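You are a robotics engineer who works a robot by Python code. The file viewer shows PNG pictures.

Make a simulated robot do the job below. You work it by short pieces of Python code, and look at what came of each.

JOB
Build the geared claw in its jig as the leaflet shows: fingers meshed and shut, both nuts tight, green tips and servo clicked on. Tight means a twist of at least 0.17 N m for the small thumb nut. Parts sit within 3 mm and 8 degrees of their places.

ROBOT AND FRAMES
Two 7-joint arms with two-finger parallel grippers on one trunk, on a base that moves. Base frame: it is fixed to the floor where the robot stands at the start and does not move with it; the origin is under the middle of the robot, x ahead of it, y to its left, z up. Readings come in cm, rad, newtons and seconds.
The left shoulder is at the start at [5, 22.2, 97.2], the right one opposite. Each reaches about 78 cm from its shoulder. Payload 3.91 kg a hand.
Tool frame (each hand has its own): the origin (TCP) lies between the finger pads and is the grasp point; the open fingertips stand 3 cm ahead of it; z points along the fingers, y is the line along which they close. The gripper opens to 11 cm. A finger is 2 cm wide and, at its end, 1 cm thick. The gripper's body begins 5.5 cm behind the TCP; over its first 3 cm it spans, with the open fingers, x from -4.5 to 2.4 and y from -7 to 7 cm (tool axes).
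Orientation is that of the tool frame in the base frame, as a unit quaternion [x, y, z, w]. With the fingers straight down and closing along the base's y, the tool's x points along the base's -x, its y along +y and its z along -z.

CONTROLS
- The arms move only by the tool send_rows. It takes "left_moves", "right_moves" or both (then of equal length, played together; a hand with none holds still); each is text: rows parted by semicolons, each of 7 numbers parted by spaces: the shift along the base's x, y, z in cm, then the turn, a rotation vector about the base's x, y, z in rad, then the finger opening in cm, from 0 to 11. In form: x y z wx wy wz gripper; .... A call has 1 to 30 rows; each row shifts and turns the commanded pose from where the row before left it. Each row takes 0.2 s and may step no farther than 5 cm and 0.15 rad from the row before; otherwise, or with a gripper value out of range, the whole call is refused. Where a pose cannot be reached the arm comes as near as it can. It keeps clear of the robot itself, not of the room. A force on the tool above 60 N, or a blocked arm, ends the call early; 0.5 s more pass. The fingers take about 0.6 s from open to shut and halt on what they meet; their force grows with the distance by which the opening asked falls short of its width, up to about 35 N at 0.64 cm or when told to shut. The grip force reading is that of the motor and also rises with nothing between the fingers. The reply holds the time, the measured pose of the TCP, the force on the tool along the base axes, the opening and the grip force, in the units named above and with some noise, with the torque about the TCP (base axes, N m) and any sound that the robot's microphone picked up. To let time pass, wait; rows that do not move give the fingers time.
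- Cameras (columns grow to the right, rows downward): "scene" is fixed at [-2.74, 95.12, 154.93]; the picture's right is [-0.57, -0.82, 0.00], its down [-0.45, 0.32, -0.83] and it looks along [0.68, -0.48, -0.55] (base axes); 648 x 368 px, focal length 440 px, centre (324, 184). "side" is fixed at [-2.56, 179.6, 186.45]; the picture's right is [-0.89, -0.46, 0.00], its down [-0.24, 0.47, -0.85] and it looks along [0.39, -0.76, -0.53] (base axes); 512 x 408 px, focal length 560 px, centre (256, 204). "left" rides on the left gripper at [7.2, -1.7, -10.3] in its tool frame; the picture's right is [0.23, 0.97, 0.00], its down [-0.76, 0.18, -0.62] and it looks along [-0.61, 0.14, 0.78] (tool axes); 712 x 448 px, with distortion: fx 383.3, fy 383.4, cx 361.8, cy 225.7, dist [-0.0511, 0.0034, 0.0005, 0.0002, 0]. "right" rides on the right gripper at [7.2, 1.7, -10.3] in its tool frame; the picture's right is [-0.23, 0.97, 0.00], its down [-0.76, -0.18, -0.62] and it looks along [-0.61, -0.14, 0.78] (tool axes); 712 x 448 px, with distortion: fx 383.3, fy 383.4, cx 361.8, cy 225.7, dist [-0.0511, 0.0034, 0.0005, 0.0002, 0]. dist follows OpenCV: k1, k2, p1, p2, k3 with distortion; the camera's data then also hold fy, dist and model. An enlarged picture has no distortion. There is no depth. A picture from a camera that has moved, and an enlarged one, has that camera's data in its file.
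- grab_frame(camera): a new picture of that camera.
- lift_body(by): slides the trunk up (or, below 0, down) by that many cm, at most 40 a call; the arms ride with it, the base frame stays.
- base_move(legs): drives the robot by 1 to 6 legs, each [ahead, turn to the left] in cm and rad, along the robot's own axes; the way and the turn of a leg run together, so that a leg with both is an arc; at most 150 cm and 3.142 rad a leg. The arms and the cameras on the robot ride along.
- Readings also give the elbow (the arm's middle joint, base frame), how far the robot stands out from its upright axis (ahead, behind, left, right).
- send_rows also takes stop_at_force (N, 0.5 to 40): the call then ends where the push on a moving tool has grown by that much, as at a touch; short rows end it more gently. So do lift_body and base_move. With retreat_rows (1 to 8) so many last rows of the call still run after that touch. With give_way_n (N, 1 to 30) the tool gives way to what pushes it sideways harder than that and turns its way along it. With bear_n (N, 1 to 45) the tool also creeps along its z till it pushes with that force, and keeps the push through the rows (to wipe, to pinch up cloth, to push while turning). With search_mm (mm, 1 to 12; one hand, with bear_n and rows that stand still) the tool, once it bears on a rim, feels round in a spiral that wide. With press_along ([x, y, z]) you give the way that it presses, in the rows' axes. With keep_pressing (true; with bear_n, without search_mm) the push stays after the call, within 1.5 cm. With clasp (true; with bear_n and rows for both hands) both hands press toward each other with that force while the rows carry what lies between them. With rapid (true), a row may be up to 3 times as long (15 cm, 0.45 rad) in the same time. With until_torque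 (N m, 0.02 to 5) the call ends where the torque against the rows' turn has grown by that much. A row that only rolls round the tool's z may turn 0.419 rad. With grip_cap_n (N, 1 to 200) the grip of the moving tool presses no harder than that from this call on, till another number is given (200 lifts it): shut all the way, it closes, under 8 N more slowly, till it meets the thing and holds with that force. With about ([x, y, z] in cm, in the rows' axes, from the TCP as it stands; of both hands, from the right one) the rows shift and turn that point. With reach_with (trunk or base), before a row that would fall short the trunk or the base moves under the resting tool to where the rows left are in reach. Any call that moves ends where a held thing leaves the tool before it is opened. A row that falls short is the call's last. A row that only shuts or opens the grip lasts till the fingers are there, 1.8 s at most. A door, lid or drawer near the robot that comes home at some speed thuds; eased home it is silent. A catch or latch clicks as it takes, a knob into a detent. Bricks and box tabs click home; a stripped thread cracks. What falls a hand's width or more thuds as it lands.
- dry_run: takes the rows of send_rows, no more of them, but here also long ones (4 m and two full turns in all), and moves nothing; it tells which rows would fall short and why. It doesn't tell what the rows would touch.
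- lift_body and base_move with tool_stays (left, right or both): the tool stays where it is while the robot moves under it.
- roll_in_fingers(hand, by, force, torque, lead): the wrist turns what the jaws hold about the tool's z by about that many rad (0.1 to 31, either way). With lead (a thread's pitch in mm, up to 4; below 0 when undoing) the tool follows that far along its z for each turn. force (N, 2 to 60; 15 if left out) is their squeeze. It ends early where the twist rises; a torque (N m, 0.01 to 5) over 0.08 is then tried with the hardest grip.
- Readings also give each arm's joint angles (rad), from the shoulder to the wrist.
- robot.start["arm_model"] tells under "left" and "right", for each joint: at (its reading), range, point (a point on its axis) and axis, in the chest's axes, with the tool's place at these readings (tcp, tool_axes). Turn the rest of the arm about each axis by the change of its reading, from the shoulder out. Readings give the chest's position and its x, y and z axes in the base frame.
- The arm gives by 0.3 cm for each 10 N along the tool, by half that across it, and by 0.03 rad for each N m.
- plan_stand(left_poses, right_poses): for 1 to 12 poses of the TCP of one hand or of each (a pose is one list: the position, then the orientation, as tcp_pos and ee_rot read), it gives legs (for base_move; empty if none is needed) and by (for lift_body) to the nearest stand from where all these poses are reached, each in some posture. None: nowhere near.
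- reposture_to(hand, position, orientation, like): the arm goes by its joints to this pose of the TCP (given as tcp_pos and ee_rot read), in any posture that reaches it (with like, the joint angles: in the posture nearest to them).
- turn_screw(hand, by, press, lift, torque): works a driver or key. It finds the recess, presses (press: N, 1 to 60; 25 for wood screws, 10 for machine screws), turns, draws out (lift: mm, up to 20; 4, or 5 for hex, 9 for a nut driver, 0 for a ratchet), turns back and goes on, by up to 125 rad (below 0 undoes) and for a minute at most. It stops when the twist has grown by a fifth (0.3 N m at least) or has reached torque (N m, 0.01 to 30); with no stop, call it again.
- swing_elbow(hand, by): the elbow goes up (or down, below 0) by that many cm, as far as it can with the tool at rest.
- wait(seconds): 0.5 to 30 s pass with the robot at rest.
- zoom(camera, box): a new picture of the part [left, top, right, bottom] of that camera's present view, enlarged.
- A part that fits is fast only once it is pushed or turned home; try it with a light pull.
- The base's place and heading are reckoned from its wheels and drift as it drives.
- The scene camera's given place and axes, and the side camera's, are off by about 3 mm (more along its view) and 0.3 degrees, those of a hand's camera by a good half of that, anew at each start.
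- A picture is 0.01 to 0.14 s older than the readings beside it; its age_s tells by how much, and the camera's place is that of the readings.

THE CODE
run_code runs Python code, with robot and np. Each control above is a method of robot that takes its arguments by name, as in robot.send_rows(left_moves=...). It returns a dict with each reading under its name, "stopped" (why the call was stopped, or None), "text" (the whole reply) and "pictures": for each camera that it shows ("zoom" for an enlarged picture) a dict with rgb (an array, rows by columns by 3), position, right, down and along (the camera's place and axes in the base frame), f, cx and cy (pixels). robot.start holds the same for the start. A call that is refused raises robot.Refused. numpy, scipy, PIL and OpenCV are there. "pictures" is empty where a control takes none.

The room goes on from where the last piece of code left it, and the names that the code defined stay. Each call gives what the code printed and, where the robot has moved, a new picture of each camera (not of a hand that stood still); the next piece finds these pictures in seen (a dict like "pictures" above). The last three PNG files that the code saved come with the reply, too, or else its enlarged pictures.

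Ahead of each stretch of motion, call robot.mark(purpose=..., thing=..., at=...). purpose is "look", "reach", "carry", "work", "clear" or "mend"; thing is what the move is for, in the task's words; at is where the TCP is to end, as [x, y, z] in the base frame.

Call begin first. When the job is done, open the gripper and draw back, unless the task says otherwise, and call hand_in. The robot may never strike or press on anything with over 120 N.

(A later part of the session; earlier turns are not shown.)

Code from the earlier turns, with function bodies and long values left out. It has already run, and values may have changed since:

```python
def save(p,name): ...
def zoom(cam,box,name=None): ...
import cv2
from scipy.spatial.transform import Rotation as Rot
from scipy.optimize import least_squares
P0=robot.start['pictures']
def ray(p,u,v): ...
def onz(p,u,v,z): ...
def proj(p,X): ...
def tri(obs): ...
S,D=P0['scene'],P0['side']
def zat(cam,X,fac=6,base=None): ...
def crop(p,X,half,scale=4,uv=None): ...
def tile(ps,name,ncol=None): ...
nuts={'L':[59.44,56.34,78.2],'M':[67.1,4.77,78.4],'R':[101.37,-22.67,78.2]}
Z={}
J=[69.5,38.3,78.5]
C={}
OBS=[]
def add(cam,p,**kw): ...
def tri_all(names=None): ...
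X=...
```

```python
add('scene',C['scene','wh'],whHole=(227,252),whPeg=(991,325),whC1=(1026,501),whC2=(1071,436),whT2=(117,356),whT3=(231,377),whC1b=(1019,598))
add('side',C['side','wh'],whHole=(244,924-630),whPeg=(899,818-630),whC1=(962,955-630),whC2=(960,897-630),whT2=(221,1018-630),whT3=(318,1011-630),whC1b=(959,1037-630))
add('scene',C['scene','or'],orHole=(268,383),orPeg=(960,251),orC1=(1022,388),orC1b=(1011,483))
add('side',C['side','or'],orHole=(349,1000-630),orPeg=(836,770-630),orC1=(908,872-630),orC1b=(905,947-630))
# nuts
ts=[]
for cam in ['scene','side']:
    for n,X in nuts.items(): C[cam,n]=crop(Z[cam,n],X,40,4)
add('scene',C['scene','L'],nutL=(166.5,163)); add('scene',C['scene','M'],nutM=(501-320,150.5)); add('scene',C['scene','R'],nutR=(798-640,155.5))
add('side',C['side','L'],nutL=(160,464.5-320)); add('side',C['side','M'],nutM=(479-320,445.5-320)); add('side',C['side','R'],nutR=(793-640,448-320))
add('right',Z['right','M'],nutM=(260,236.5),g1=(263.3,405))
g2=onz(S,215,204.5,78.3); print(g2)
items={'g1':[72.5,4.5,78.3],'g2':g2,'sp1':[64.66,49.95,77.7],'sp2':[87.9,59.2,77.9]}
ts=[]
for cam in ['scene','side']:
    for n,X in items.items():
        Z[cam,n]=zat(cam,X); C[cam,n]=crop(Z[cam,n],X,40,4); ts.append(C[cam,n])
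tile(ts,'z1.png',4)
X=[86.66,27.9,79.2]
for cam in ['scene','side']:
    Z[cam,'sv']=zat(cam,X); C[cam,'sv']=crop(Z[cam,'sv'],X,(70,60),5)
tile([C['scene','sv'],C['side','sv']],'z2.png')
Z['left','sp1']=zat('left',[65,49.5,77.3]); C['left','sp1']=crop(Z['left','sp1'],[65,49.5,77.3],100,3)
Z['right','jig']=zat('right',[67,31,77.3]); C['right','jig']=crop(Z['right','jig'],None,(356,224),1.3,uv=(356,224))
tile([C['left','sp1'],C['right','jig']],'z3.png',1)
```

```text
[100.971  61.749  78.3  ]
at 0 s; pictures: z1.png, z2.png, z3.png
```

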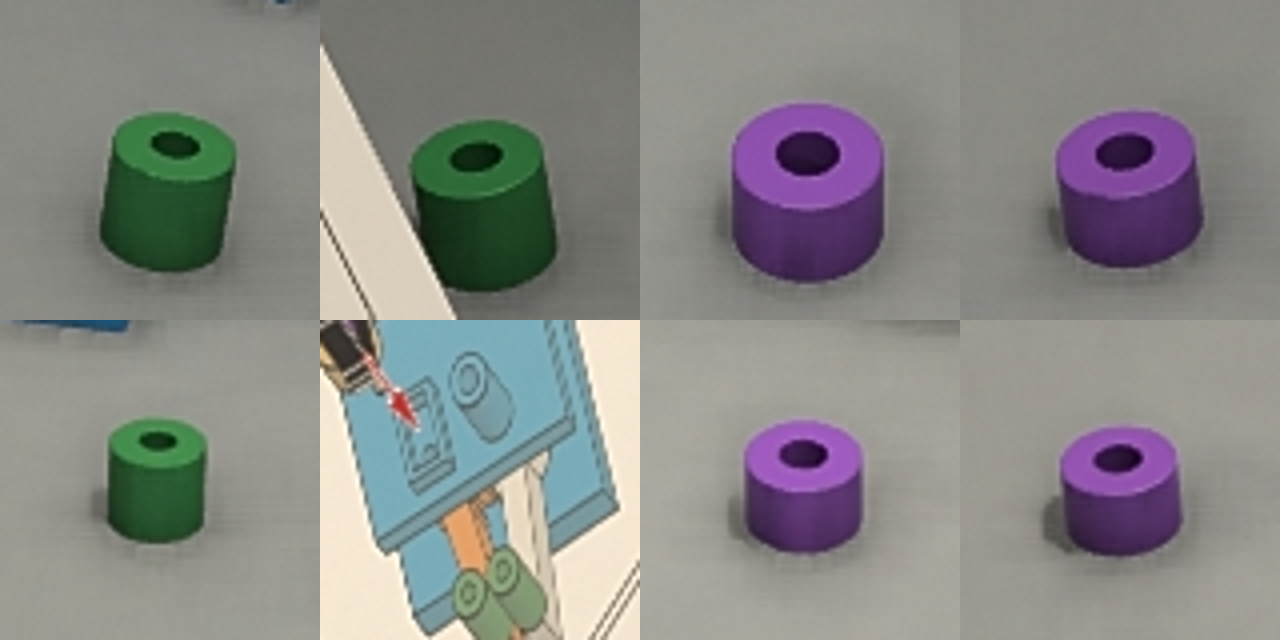

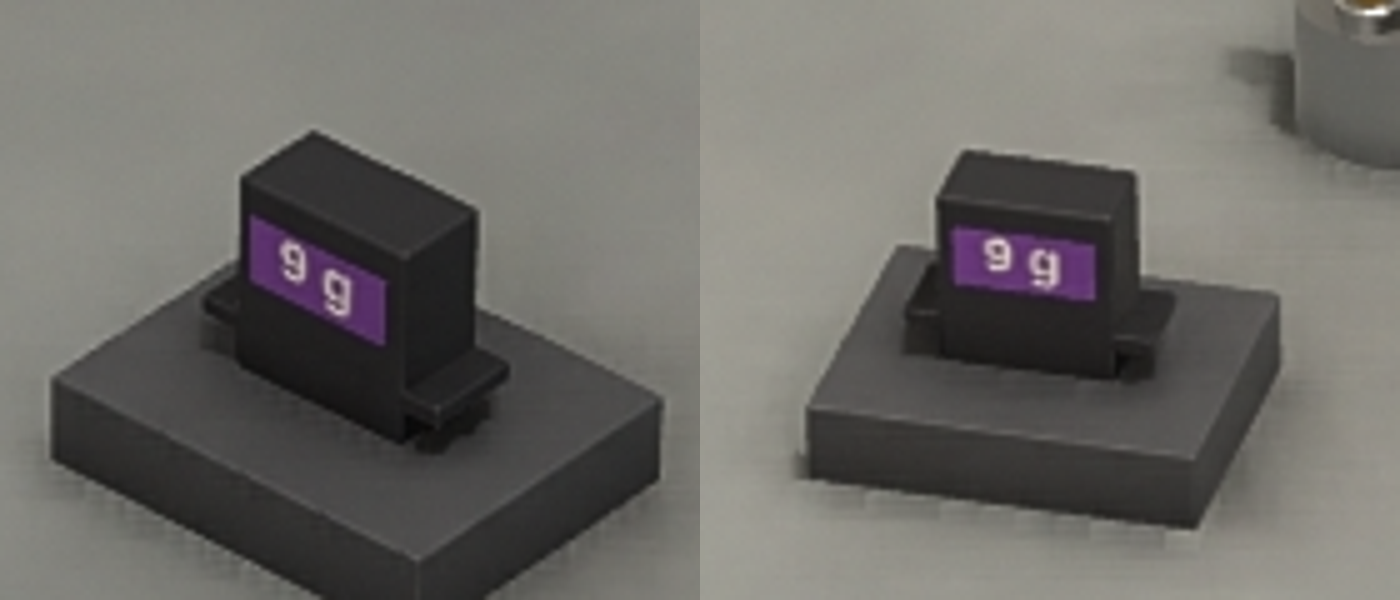

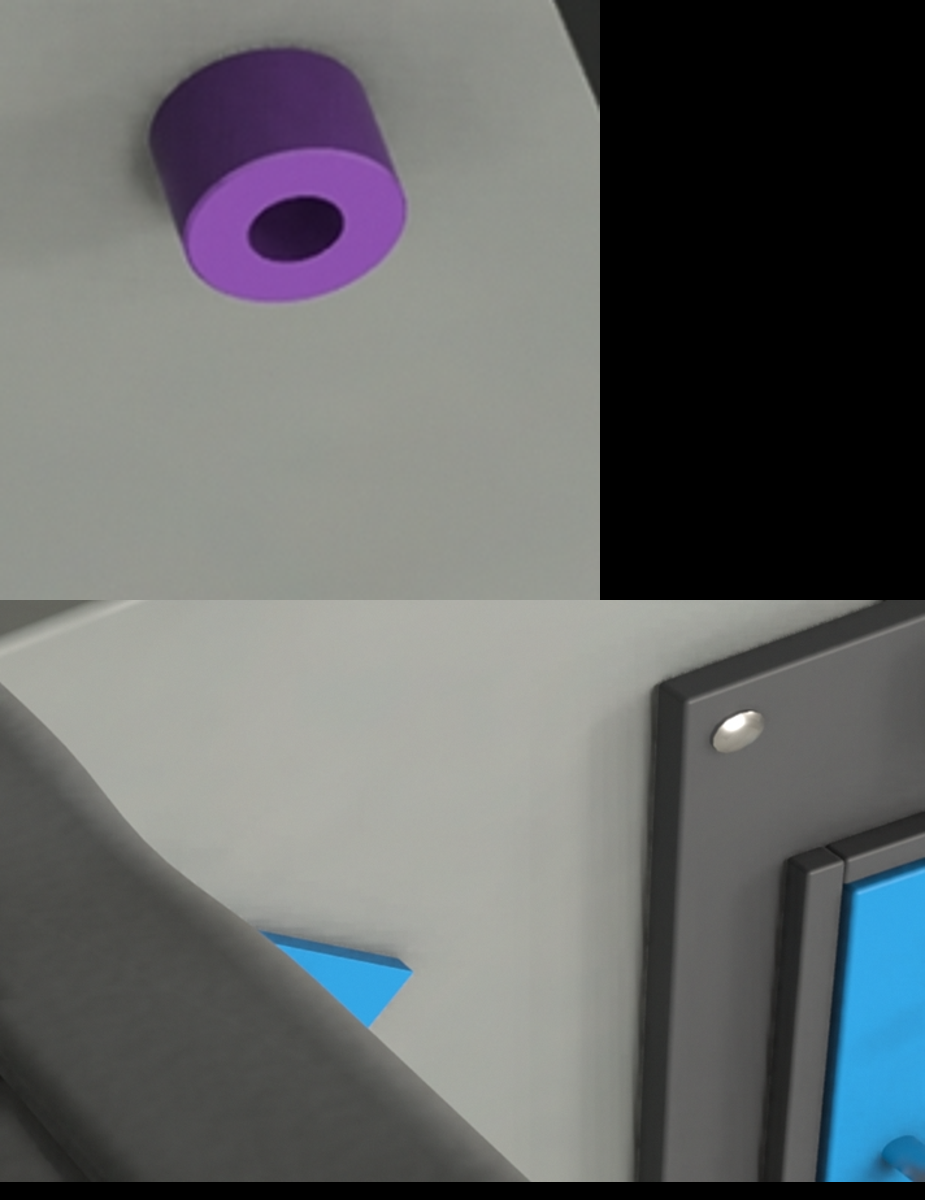

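```python
add('scene',C['scene','g1'],g1=(175,145)); add('side',C['side','g1'],g1=(157.5,441-320))
add('scene',C['scene','sp1'],sp1=(808-640,154)); add('side',C['side','sp1'],sp1=(803-640,454-320)); add('left',C['left','sp1'],sp1=(296,229))
add('scene',C['scene','sp2'],sp2=(1125-960,152)); add('side',C['side','sp2'],sp2=(1118-960,459-320))
add('scene',C['scene','sv'],svA=(241,177),svB=(314,130),svC=(478,210),svD=(404,259),svSA=(52,378),svSC=(663,402),svSD=(417,558),svSAb=(53,460),svDb=(403,445))
add('side',C['side','sv'],svA=(937-700,198),svB=(963-700,150),svC=(1135-700,170),svD=(1111-700,217),svSA=(807-700,407),svSC=(1280-700,293),svSD=(1194-700,459),svSAb=(811-700,478),svDb=(1115-700,377))
add('right',C['right','jig'],rivFR=(738,731-600),bpFR=(857,897-600),cvFL=(413,971-600))
def corr(p,e):
    # e: 3 shift (cm), 3 rotation (rad), in the camera's own axes
    M=np.stack([p['right'],p['down'],p['along']],1).astype(float)
    U,_,Vt=np.linalg.svd(M); M=U@Vt
    q=dict(p); q['position']=np.array(p['position'])+M@e[:3]
    M2=M@Rot.from_rotvec(e[3:]).as_matrix()
    q['right'],q['down'],q['along']=M2.T
    return q
CAMS=['scene','side','left','right']
SIG={'scene':[.3,.3,.5]+[.0052]*3,'side':[.3,.3,.5]+[.0052]*3,'left':[.17,.17,.25]+[.003]*3,'right':[.17,.17,.25]+[.003]*3}
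def bundle(obs):
    from collections import OrderedDict
    d=OrderedDict()
    for n,c,p,u,v in obs: d.setdefault(n,[]).append((p,u,v))
    names=[n for n in d if len(d[n])>1]
    x0=np.concatenate([np.zeros(24)]+[tri(d[n])[0] for n in names])
    def res(x):
        r=[]
        for n,c,p,u,v in obs:
            if n not in names: continue
            i=names.index(n); k=CAMS.index(c)
            q=corr(p,x[6*k:6*k+6]); X=x[24+3*i:27+3*i]
            dist=np.linalg.norm(X-q['position'])
            r+=list((proj(q,X)-[u,v])/p['f']*dist/0.03)
        for k,c in enumerate(CAMS): r+=list(x[6*k:6*k+6]/SIG[c])
        g=lambda n:x[24+3*names.index(n):27+3*names.index(n)]
        for a,b in [('nutL','nutM'),('sp1','sp2'),('whC1b','svSAb'),('orC1b','svSAb')]: r.append((g(a)[2]-g(b)[2])/0.03)
        return np.array(r)
    s=least_squares(res,x0)
    print('rms',np.sqrt(np.mean(s.fun**2)))
    return {c:s.x[6*k:6*k+6] for k,c in enumerate(CAMS)},{n:s.x[24+3*i:27+3*i] for i,n in enumerate(names)}
E,PT=bundle(OBS)
for c in E: print(c,E[c][:3],np.degrees(E[c][3:]))
for n in PT: print(n,PT[n])
p=zoom('scene',[150,110,290,220],'z1.png'); Z['scene','gap']=p
p=zoom('side',[110,160,220,260],'z2.png'); Z['side','gap']=p
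```

```text
rms 0.35293544581820246
scene [0.026 0.187 0.181] [-0.02   0.181 -0.155]
side [-0.048 -0.091 -0.174] [-0.172  0.063 -0.035]
left [-0.083  0.069 -0.126] [-0.105 -0.116 -0.053]
right [ 0.057 -0.074  0.044] [ 0.066  0.04  -0.101]
bpFL [64.694 41.593 77.539]
bpFR [66.969 32.294 77.532]
bpBL [72.666 43.455 77.479]
shortTop [68.166 39.149 78.148]
longTop [68.902 36.066 79.363]
rivFR [63.419 29.774 76.81 ]
rivBL [72.47  45.159 76.855]
blkFL [60.487 38.714 77.498]
blkFR [61.903 32.94  77.426]
blkBL [63.306 39.433 77.501]
blkBR [64.715 33.641 77.515]
studLtop [71.784 42.094 80.274]
studRtop [73.435 35.119 80.316]
studLbase [71.769 42.096 77.624]
studRbase [73.429 35.098 77.613]
longBase [68.912 36.034 77.595]
shortBase [68.163 39.154 77.596]
rivFL [60.423 42.243 76.845]
cvBL [74.217 22.645 76.359]
cvBR [70.13  14.013 76.404]
cvFR [63.769 17.015 76.472]
cvFL [67.851 25.662 76.407]
cvHL [72.582 22.151 76.447]
cvHR [69.554 15.594 76.42 ]
cvBoss [66.607 19.187 77.832]
cvSH [67.966 22.091 76.423]
whHole [87.209  7.349 76.972]
whPeg [81.738  4.447 78.093]
whC1 [80.962  4.649 76.932]
whC2 [81.426  3.736 76.97 ]
whT2 [86.552  9.075 76.978]
whT3 [85.787  8.567 76.999]
whC1b [81.017  4.546 75.973]
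orHole [ 95.739 -22.052  77.012]
orPeg [ 92.604 -27.377  78.118]
orC1 [ 91.817 -27.568  77.016]
orC1b [ 91.922 -27.783  75.978]
nutL [59.595 55.679 77.359]
nutM [67.612  2.978 77.357]
nutR [102.046 -24.168  77.385]
g1 [73.023  2.888 77.442]
sp1 [64.774 49.27  77.07 ]
sp2 [88.316 58.492 77.07 ]
svA [88.266 27.537 79.409]
svB [88.553 26.393 79.406]
svC [86.394 25.888 79.426]
svD [86.052 27.09  79.481]
svSA [89.204 29.237 77.04 ]
svSC [85.305 24.23  77.026]
svSD [84.398 28.083 77.054]
svSAb [89.215 29.198 75.977]
svDb [86.106 26.996 77.102]
at 0 s; pictures: z1.png, z2.png
```

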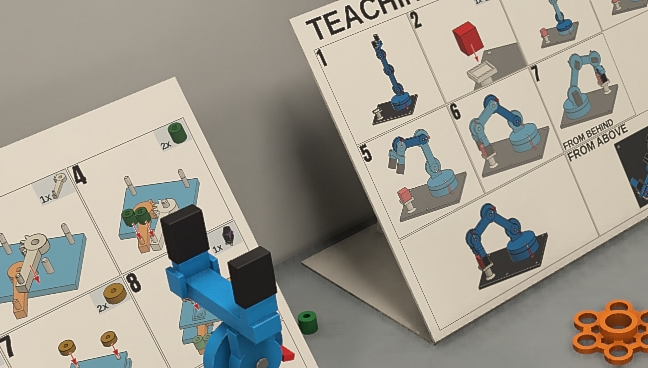

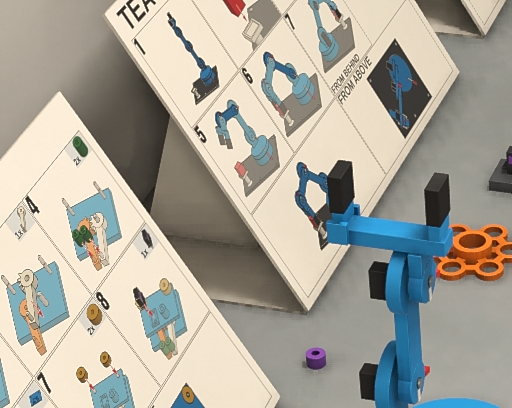

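```python
def cp(cam,p): return corr(p,E[cam])
Sg,Dg=cp('scene',Z['scene','gap']),cp('side',Z['side','gap'])
Sc,Dc=cp('scene',S),cp('side',D)
print('g2',onz(cp('scene',C['scene','g2']),476.5-320,157,77.42))
PT['g2']=onz(cp('scene',C['scene','g2']),476.5-320,157,77.42)
print('claw leaflet top right',tri([(Sg,175,77),(Dg,60,92)]))
print('claw leaflet bottom right',onz(Dg,279,406,76), onz(Sc,226,235,76))
print('claw leaflet bottom left',onz(Sc,72,334,76))
print('teach leaflet top left',tri([(Sg,289,19),(Dg,104,8)]))
print('teach leaflet bottom left',tri([(Sg,436,344),(Dg,309,311)]))
print('teach leaflet back bottom left',onz(Sg,301,264,76))
print('teach leaflet bottom right',onz(Sc,346,162,76),onz(Dg,460,71,76))
print('teach leaflet top right',tri([(Sc,313,77),(Dc,177,113)]))
print('turn leaflet tl,tr',tri([(Sc,328,68),(Dc,182,103)]),tri([(Sc,394,45),(Dc,213,72)]))
print('turn leaflet bl,br',onz(Sc,358,150,76),onz(Sc,418,114,76))
print('arm pads top',tri([(Sg,182,214),(Dg,341,164)]),tri([(Sg,253,256),(Dg,439,176)]))
print('arm base',tri([(Sc,213,293),(Dc,207,289)]))
print('arm plate',[onz(Sc,*q,76.8) for q in [(271,314),(222,276),(137,327)]])
print('disc',onz(Sc,255,261,78),'cage',onz(Sc,308,207,77),'turntable pin',tri([(Sc,440.5,153),(Dc,291,153.5)]),'stepper',onz(Sc,360,180,78),'tray',onz(Sc,398,150,77.5),'wheel',onz(Sc,460.5,143.5,77.2),'washer',onz(Sc,408,137,76.5))
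Lc=cp('left',P0['left']);Rc=cp('right',P0['right'])
print('edge',onz(Lc,220,184,76),onz(Lc,700,183,76),onz(Rc,320,240,76),onz(Lc,20,187,76))
print('legs',onz(Lc,489,53,0),onz(Lc,80,62,0),onz(Rc,275,135,0))
print('wall base',onz(Rc,140,0,0),onz(Rc,325,225,0),onz(Lc,20,0,0),onz(Lc,110,170,0))
print('table end',onz(Dc,333,130,76),onz(Dc,240,121,76))
print('back edge',onz(Sg,330,240,76),onz(Sc,420,105,76),onz(Sc,0,297,76))
```

```text
g2 [101.45   61.163  77.42 ]
claw leaflet top right (array([102.461,  67.991, 102.457]), [0.04, 0.04])
claw leaflet bottom right [87.786 64.532 76.   ] [88.403 63.733 76.   ]
claw leaflet bottom left [ 77.125 104.228  76.   ]
teach leaflet top left (array([107.302,  56.591, 102.745]), [0.198, 0.198])
teach leaflet bottom left (array([92.629, 53.102, 76.393]), [0.035, 0.035])
teach leaflet back bottom left [111.423  57.647  76.   ]
teach leaflet bottom right [100.752  12.962  76.   ] [102.965  11.377  76.   ]
teach leaflet top right (array([115.457,  16.589, 103.156]), [0.199, 0.199])
turn leaflet tl,tr (array([118.86 ,   8.048, 103.574]), [0.171, 0.171]) (array([128.9  , -32.115, 102.534]), [0.16, 0.16])
turn leaflet bl,br [105.052   4.18   76.   ] [114.973 -36.258  76.   ]
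arm pads top (array([ 70.914,  77.233, 109.949]), [0.123, 0.123]) (array([ 64.623,  75.529, 109.911]), [0.117, 0.117])
arm base (array([66.604, 76.174, 80.677]), [0.123, 0.123])
arm plate [array([57.047, 67.175, 76.8  ]), array([73.91 , 71.277, 76.8  ]), array([70.347, 92.417, 76.8  ])]
disc [72.814 62.791 78.   ] cage [85.223 38.94  77.   ] turntable pin (array([78.849, -9.267, 82.923]), [0.203, 0.203]) stepper [86.7   18.162 78.   ] tray [94.871 -5.884 77.5  ] wheel [ 85.767 -28.661  77.2  ] washer [101.453 -17.307  76.5  ]
edge [59.75  14.738 76.   ] [47.001 67.818 76.   ] [ 67.851 -21.504  76.   ] [65.358 -8.434 76.   ]
legs [53.23  65.736  0.   ] [ 80.98  -47.322   0.   ] [ 80.573 -48.207   0.   ]
wall base [ 32.739 -70.733   0.   ] [121.893 -42.655   0.   ] [ 67.078 -60.64    0.   ] [117.083 -44.419   0.   ]
table end [ 76.998 -53.983  76.   ] [121.204 -42.932  76.   ]
back edge [113.698  53.686  76.   ] [121.234 -43.762  76.   ] [ 97.773 116.019  76.   ]
at 0 s; pictures: none, as the robot has not moved
```

```python
Z['scene','rg']=zat('scene',[39.5,-8.4,119],3); save(crop(Z['scene','rg'],None,(200,184),2.5,uv=(400,184)),'z1.png')
Z['side','rg']=zat('side',[39.5,-8.4,119],4.5); Z['side','lg']=zat('side',[41.2,26.6,111],4.2)
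tile([crop(Z['side','rg'],None,(150,204),2.2,uv=(256,204)),crop(Z['side','lg'],None,(150,204),2.2,uv=(256,204))],'z2.png')
p=zoom('side',[330,30,512,408]); save(crop(p,None,(256,204),2.2,uv=(256,204)),'z3.png')
```

```text
at 0 s; pictures: z1.png, z2.png, z3.png
```

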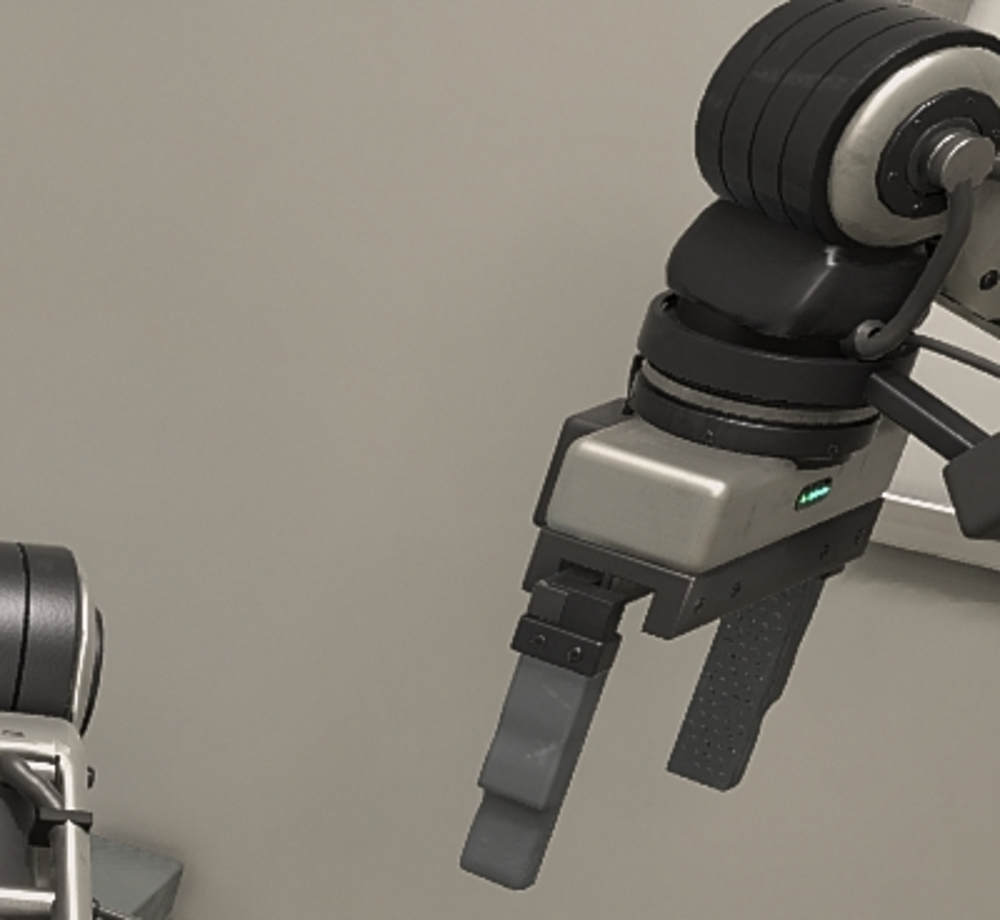

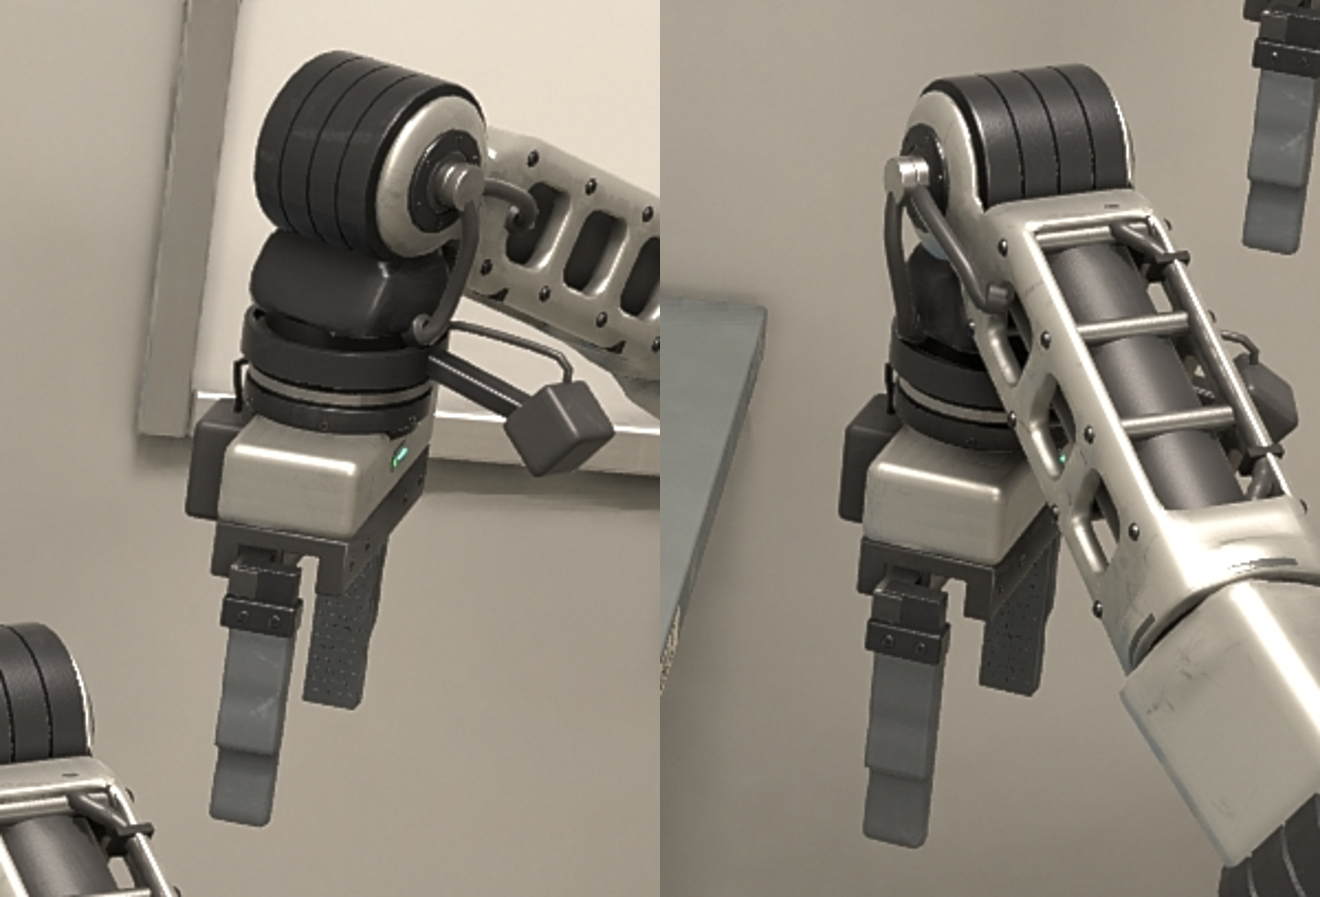

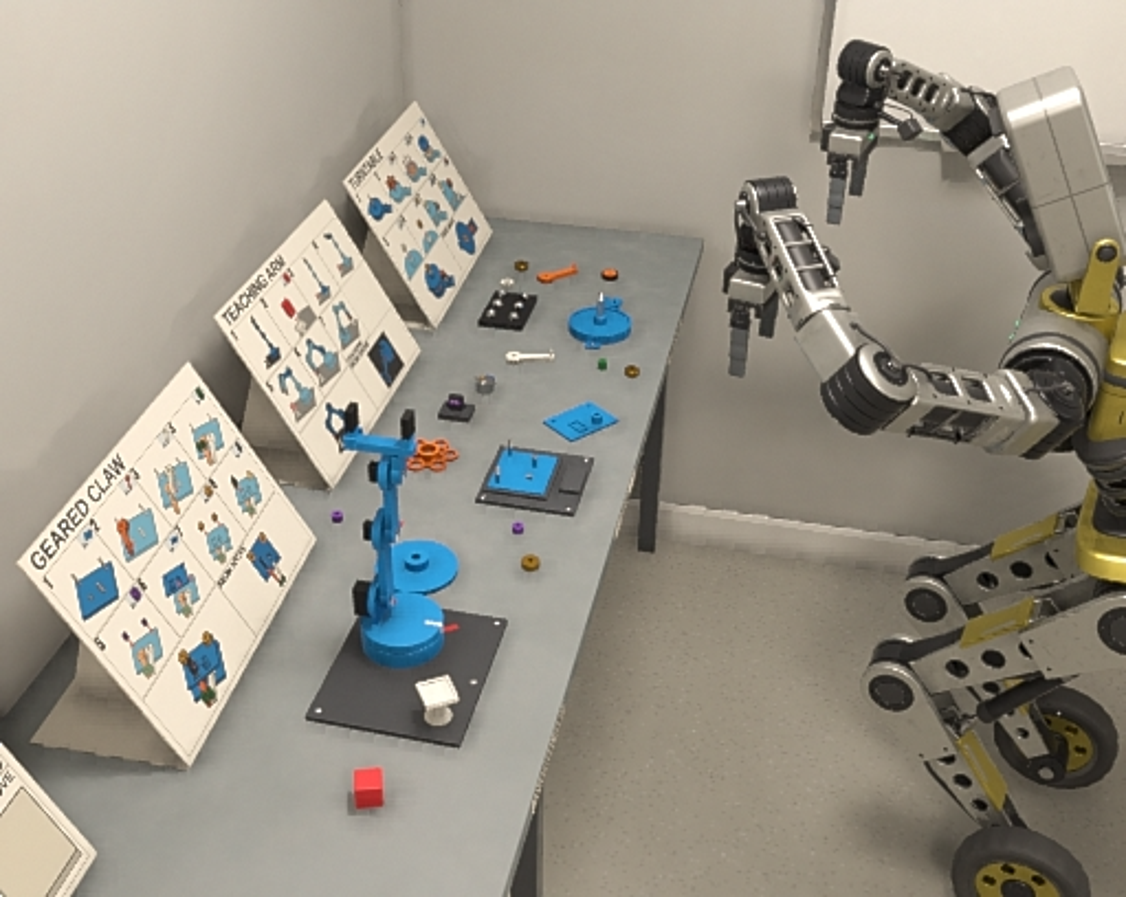

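```python
def onplane(p,u,v,n,c):
    o,d=ray(p,u,v); n=np.array(n,float); return o+d*(c-n@o)/(n@d)
tR=np.array(robot.start['right_tcp_pos']); RR=Rot.from_quat(robot.start['right_ee_rot']).as_matrix()
for uv in [(78,325),(656,233),(27,412),(14,428)]:
    X=onplane(Rc,*uv,RR[:,0],RR[:,0]@tR+2.4); print(uv,RR.T@(X-tR))
for uv,y in [((220,170),-5.5),((237,199),-5.5),((507,107),5.5),((509,154),5.5)]:
    X=onplane(Rc,*uv,RR[:,1],RR[:,1]@tR+y); print(uv,RR.T@(X-tR))
print('cam in tool',RR.T@(P0['right']['position']-tR))
A=cp('scene',crop(Z['scene','rg'],None,(200,184),2.5,uv=(400,184))); B=cp('side',crop(Z['side','rg'],None,(150,204),2.2,uv=(256,204)))
for n,a,b in [('rail front corner',(668,638),(341,594)),('rail top corner',(694,577),(349,543)),('rail back low',(523,587),(211,573)),('rail back top',(541,530),(216,526)),('body top',(724,487),(355,468)),('black box top',(567,421),(197,420)),('black box low',(534,521),(186,512)),('tip outer a',(461,866),(210,817)),('tip outer b',(525,889),(264,826)),('step a',(478,786),(215,744)),('step b',(543,810),(276,755)),('clamp a',(511,648),(221,624)),('clamp b',(598,675),(295,635)),('far tip in a',(666,769),(303,699)),('far tip in b',(724,790),(355,709))]:
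    X,e=tri([(A,*a),(B,*b)]); print(n,RR.T@(X-tR),e)
for uv in [(503,428),(543,383),(580,382),(614,432),(577,468),(535,475),(432,352),(565,352)]:
    X=onplane(B,*uv,RR[:,1],RR[:,1]@tR+1.7); print('cam',uv,RR.T@(X-tR))
K=cp('side',crop(p,None,(256,204),2.2,uv=(256,204)))
for n,uv,y in [('knee L',(865,685),14),('knee R',(903,597),-14),('wheel L front',(955,890),20),('wheel R',(1050,745),-16),('chest',(1002,350),0)]:
    print(n,onplane(K,*uv,[0,1,0],y))
H=np.arctan2(*(PT['bpFL']-PT['bpFR'])[1::-1])-np.pi/2; print('bench heading',H, np.arctan2(*(PT['studLtop']-PT['studRtop'])[1::-1])-np.pi/2,np.arctan2(*(PT['rivFL']-PT['rivFR'])[1::-1])-np.pi/2)
Z['scene','g2']=zat('scene',[98,58,78],5); save(crop(Z['scene','g2'],None,(324,184),2,uv=(324,184)),'z1.png')
Z['side','g2']=zat('side',[98,58,80],5.5); save(crop(Z['side','g2'],None,(256,204),2,uv=(256,204)),'z2.png')
```

```text
(78, 325) [ 2.4   -5.548 -5.646]
(656, 233) [ 2.4    5.604 -5.645]
(27, 412) [ 2.4   -5.389 -7.523]
(14, 428) [ 2.4   -5.453 -7.797]
(220, 170) [ 1.169 -5.5    2.726]
(237, 199) [-0.364 -5.5    2.869]
(507, 107) [1.389 5.5   2.435]
(509, 154) [-0.355  5.5    2.199]
cam in tool [  7.35   1.65 -10.51]
rail front corner [ 2.58   5.82  -5.735] [0.017, 0.017]
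rail top corner [ 2.521  5.436 -7.469] [0.015, 0.015]
rail back low [-2.124  5.184 -5.466] [0.019, 0.019]
rail back top [-2.158  5.187 -7.221] [0.061, 0.061]
body top [ 2.269  4.995 -9.979] [0.034, 0.034]
black box top [-4.362  0.902 -9.151] [0.08, 0.08]
black box low [-4.268  1.138 -5.939] [0.0, 0.0]
tip outer a [-0.836  6.021  3.128] [0.01, 0.01]
tip outer b [0.963 5.407 3.336] [0.019, 0.019]
step a [-0.849  6.647  0.163] [0.027, 0.027]
step b [ 1.441  7.191 -0.108] [0.003, 0.003]
clamp a [-1.161  6.791 -4.293] [0.021, 0.021]
clamp b [ 1.374  6.547 -4.293] [0.002, 0.002]
far tip in a [-0.751 -5.704  3.001] [0.015, 0.015]
far tip in b [ 1.244 -5.463  2.899] [0.007, 0.007]
cam (503, 428) [  6.343   1.7   -10.984]
cam (543, 383) [  7.432   1.7   -12.751]
cam (580, 382) [  8.643   1.7   -12.983]
cam (614, 432) [ 10.028   1.7   -11.459]
cam (577, 468) [  9.01    1.7   -10.014]
cam (535, 475) [ 7.657  1.7   -9.534]
cam (432, 352) [  3.582   1.7   -13.218]
cam (565, 352) [  7.991   1.7   -13.924]
knee L [20.504 14.    37.206]
knee R [ 20.773 -14.     34.562]
wheel L front [-0.234 20.     6.245]
wheel R [ -8.794 -16.     10.243]
chest [12.326  0.    93.698]
bench heading 0.24000196232633897 0.23239911406458313 0.2358282475008442
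at 0 s; pictures: z1.png, z2.png
```

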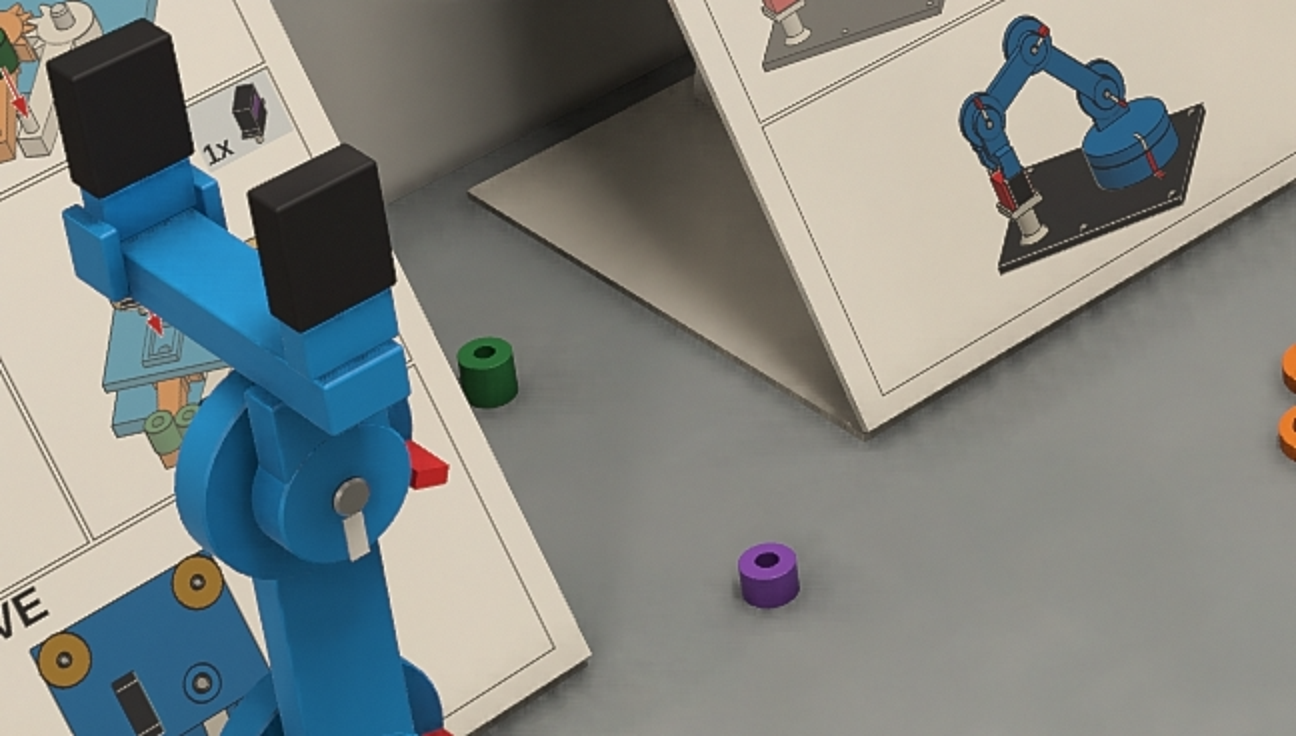

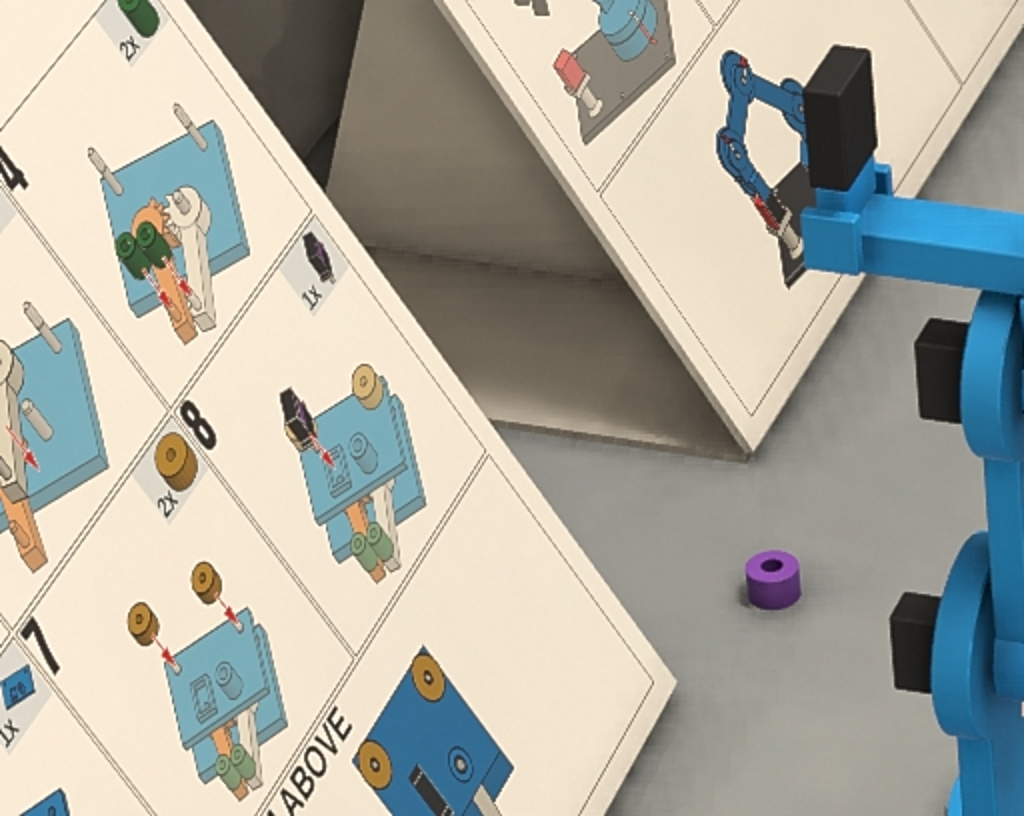

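```python
H=0.2355
RB=Rot.from_euler('z',H).as_matrix()
toB=lambda X:(np.array(X,float)@RB)
fromB=lambda X:(np.array(X,float)@RB.T)
for n in PT: print(n,toB(PT[n]),end='; ')
print()
A=cp('scene',crop(Z['scene','g2'],None,(324,184),2,uv=(324,184))); B=cp('side',crop(Z['side','g2'],None,(256,204),2,uv=(256,204)))
cBR=tri([(A,591,656),(B,678,682)])[0]; tBL=tri([(A,868,431),(B,753,452)])[0]
print('claw BR',toB(cBR),'teach BL',toB(tBL),'claw TR',toB([102.461,67.991,102.457]),'teach TL',toB([107.302,56.591,102.745]),'foot',toB(onz(A,468,192,76.3)))
# rectify leaflet
up=np.array([102.461,67.991,102.457])-cBR; Lh=np.linalg.norm(up); up/=Lh; lf=fromB([0,1,0])
def rect(p,x0,x1,y0,y1,s):
    xs=np.arange(x1,x0,-1/s); ys=np.arange(y1,y0,-1/s); XX,YY=np.meshgrid(xs,ys)
    uv=proj(p,cBR+XX.reshape(-1,1)*lf+YY.reshape(-1,1)*up).astype(np.float32)
    return cv2.remap(p['rgb'],uv[:,0].reshape(XX.shape)-.5,uv[:,1].reshape(XX.shape)-.5,cv2.INTER_CUBIC)
q=cp('side',zat('side',cBR+10.5*lf+7*up,6))
tile([rect(q,5.5,15.5,0.5,10.5,90)],'z1.png')
q1=cp('side',zat('side',cBR+6*lf+15*up,6)); q2=cp('scene',zat('scene',cBR+31*lf+6*up,6))
tile([rect(q1,0.5,11,10,19.5,65),rect(q2,26,36.5,1,10.5,65)],'z2.png')
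q1=cp('scene',zat('scene',cBR+36*lf+15*up,6)); q2=cp('scene',zat('scene',cBR+26*lf+15*up,6))
tile([rect(q1,31,41.5,10,19.5,65),rect(q2,21,31.5,10,19.5,65)],'z3.png')
```

```text
bpFL [72.613 25.35  77.539]; bpFR [72.656 15.777 77.532]; bpBL [80.799 25.301 77.479]; shortTop [75.419 22.163 78.148]; longTop [75.416 18.994 79.363]; rivFR [68.616 14.155 76.81 ]; rivBL [81.007 27.003 76.855]; blkFL [67.851 23.532 77.498]; blkFR [67.88  17.587 77.426]; blkBL [70.76  23.574 77.501]; blkBR [70.778 17.613 77.515]; studLtop [79.624 24.183 80.274]; studRtop [79.602 17.015 80.316]; studLbase [79.61  24.189 77.624]; studRbase [79.592 16.996 77.613]; longBase [75.418 18.96  77.595]; shortBase [75.417 22.169 77.596]; rivFL [68.612 26.979 76.845]; cvBL [77.453  4.703 76.359]; cvBR [71.464 -2.737 76.404]; cvFR [65.979  1.666 76.472]; cvFL [71.966  9.122 76.407]; cvHL [75.747  4.604 76.447]; cvHR [71.273 -1.066 76.42 ]; cvBoss [69.245  3.116 77.832]; cvSH [71.244  5.622 76.423]; whHole [ 86.517 -13.202  76.972]; whPeg [ 80.519 -14.747  78.093]; whC1 [ 79.812 -14.37   76.932]; whC2 [ 80.05  -15.366  76.97 ]; whT2 [ 86.28  -11.371  76.978]; whT3 [ 85.418 -11.686  76.999]; whC1b [ 79.842 -14.483  75.973]; orHole [ 87.951 -43.782  77.012]; orPeg [ 83.66  -48.229  78.118]; orC1 [ 82.851 -48.23   77.016]; orC1b [ 82.902 -48.465  75.978]; nutL [70.942 40.236 77.359]; nutM [ 66.441 -12.88   77.357]; nutR [ 93.59  -47.311  77.385]; g1 [ 71.682 -14.23   77.442]; sp1 [74.483 32.796 77.07 ]; sp2 [99.526 36.271 77.07 ]; svA [92.254  6.182 79.409]; svB [92.267  5.003 79.406]; svC [90.05   5.015 79.426]; svD [89.998  6.263 79.481]; svSA [93.564  7.616 77.04 ]; svSC [88.604  3.657 77.026]; svSD [88.621  7.615 77.054]; svSAb [93.565  7.576 75.977]; svDb [90.028  6.159 77.102]; g2 [112.92   35.803  77.42 ];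 
claw BR [100.425  41.751  76.571] teach BL [102.493  30.088  76.519] claw TR [115.497  42.207 102.457] teach TL [117.545  29.992 102.745] foot [121.622  30.112  76.3  ]
at 0 s; pictures: z1.png, z2.png, z3.png
```

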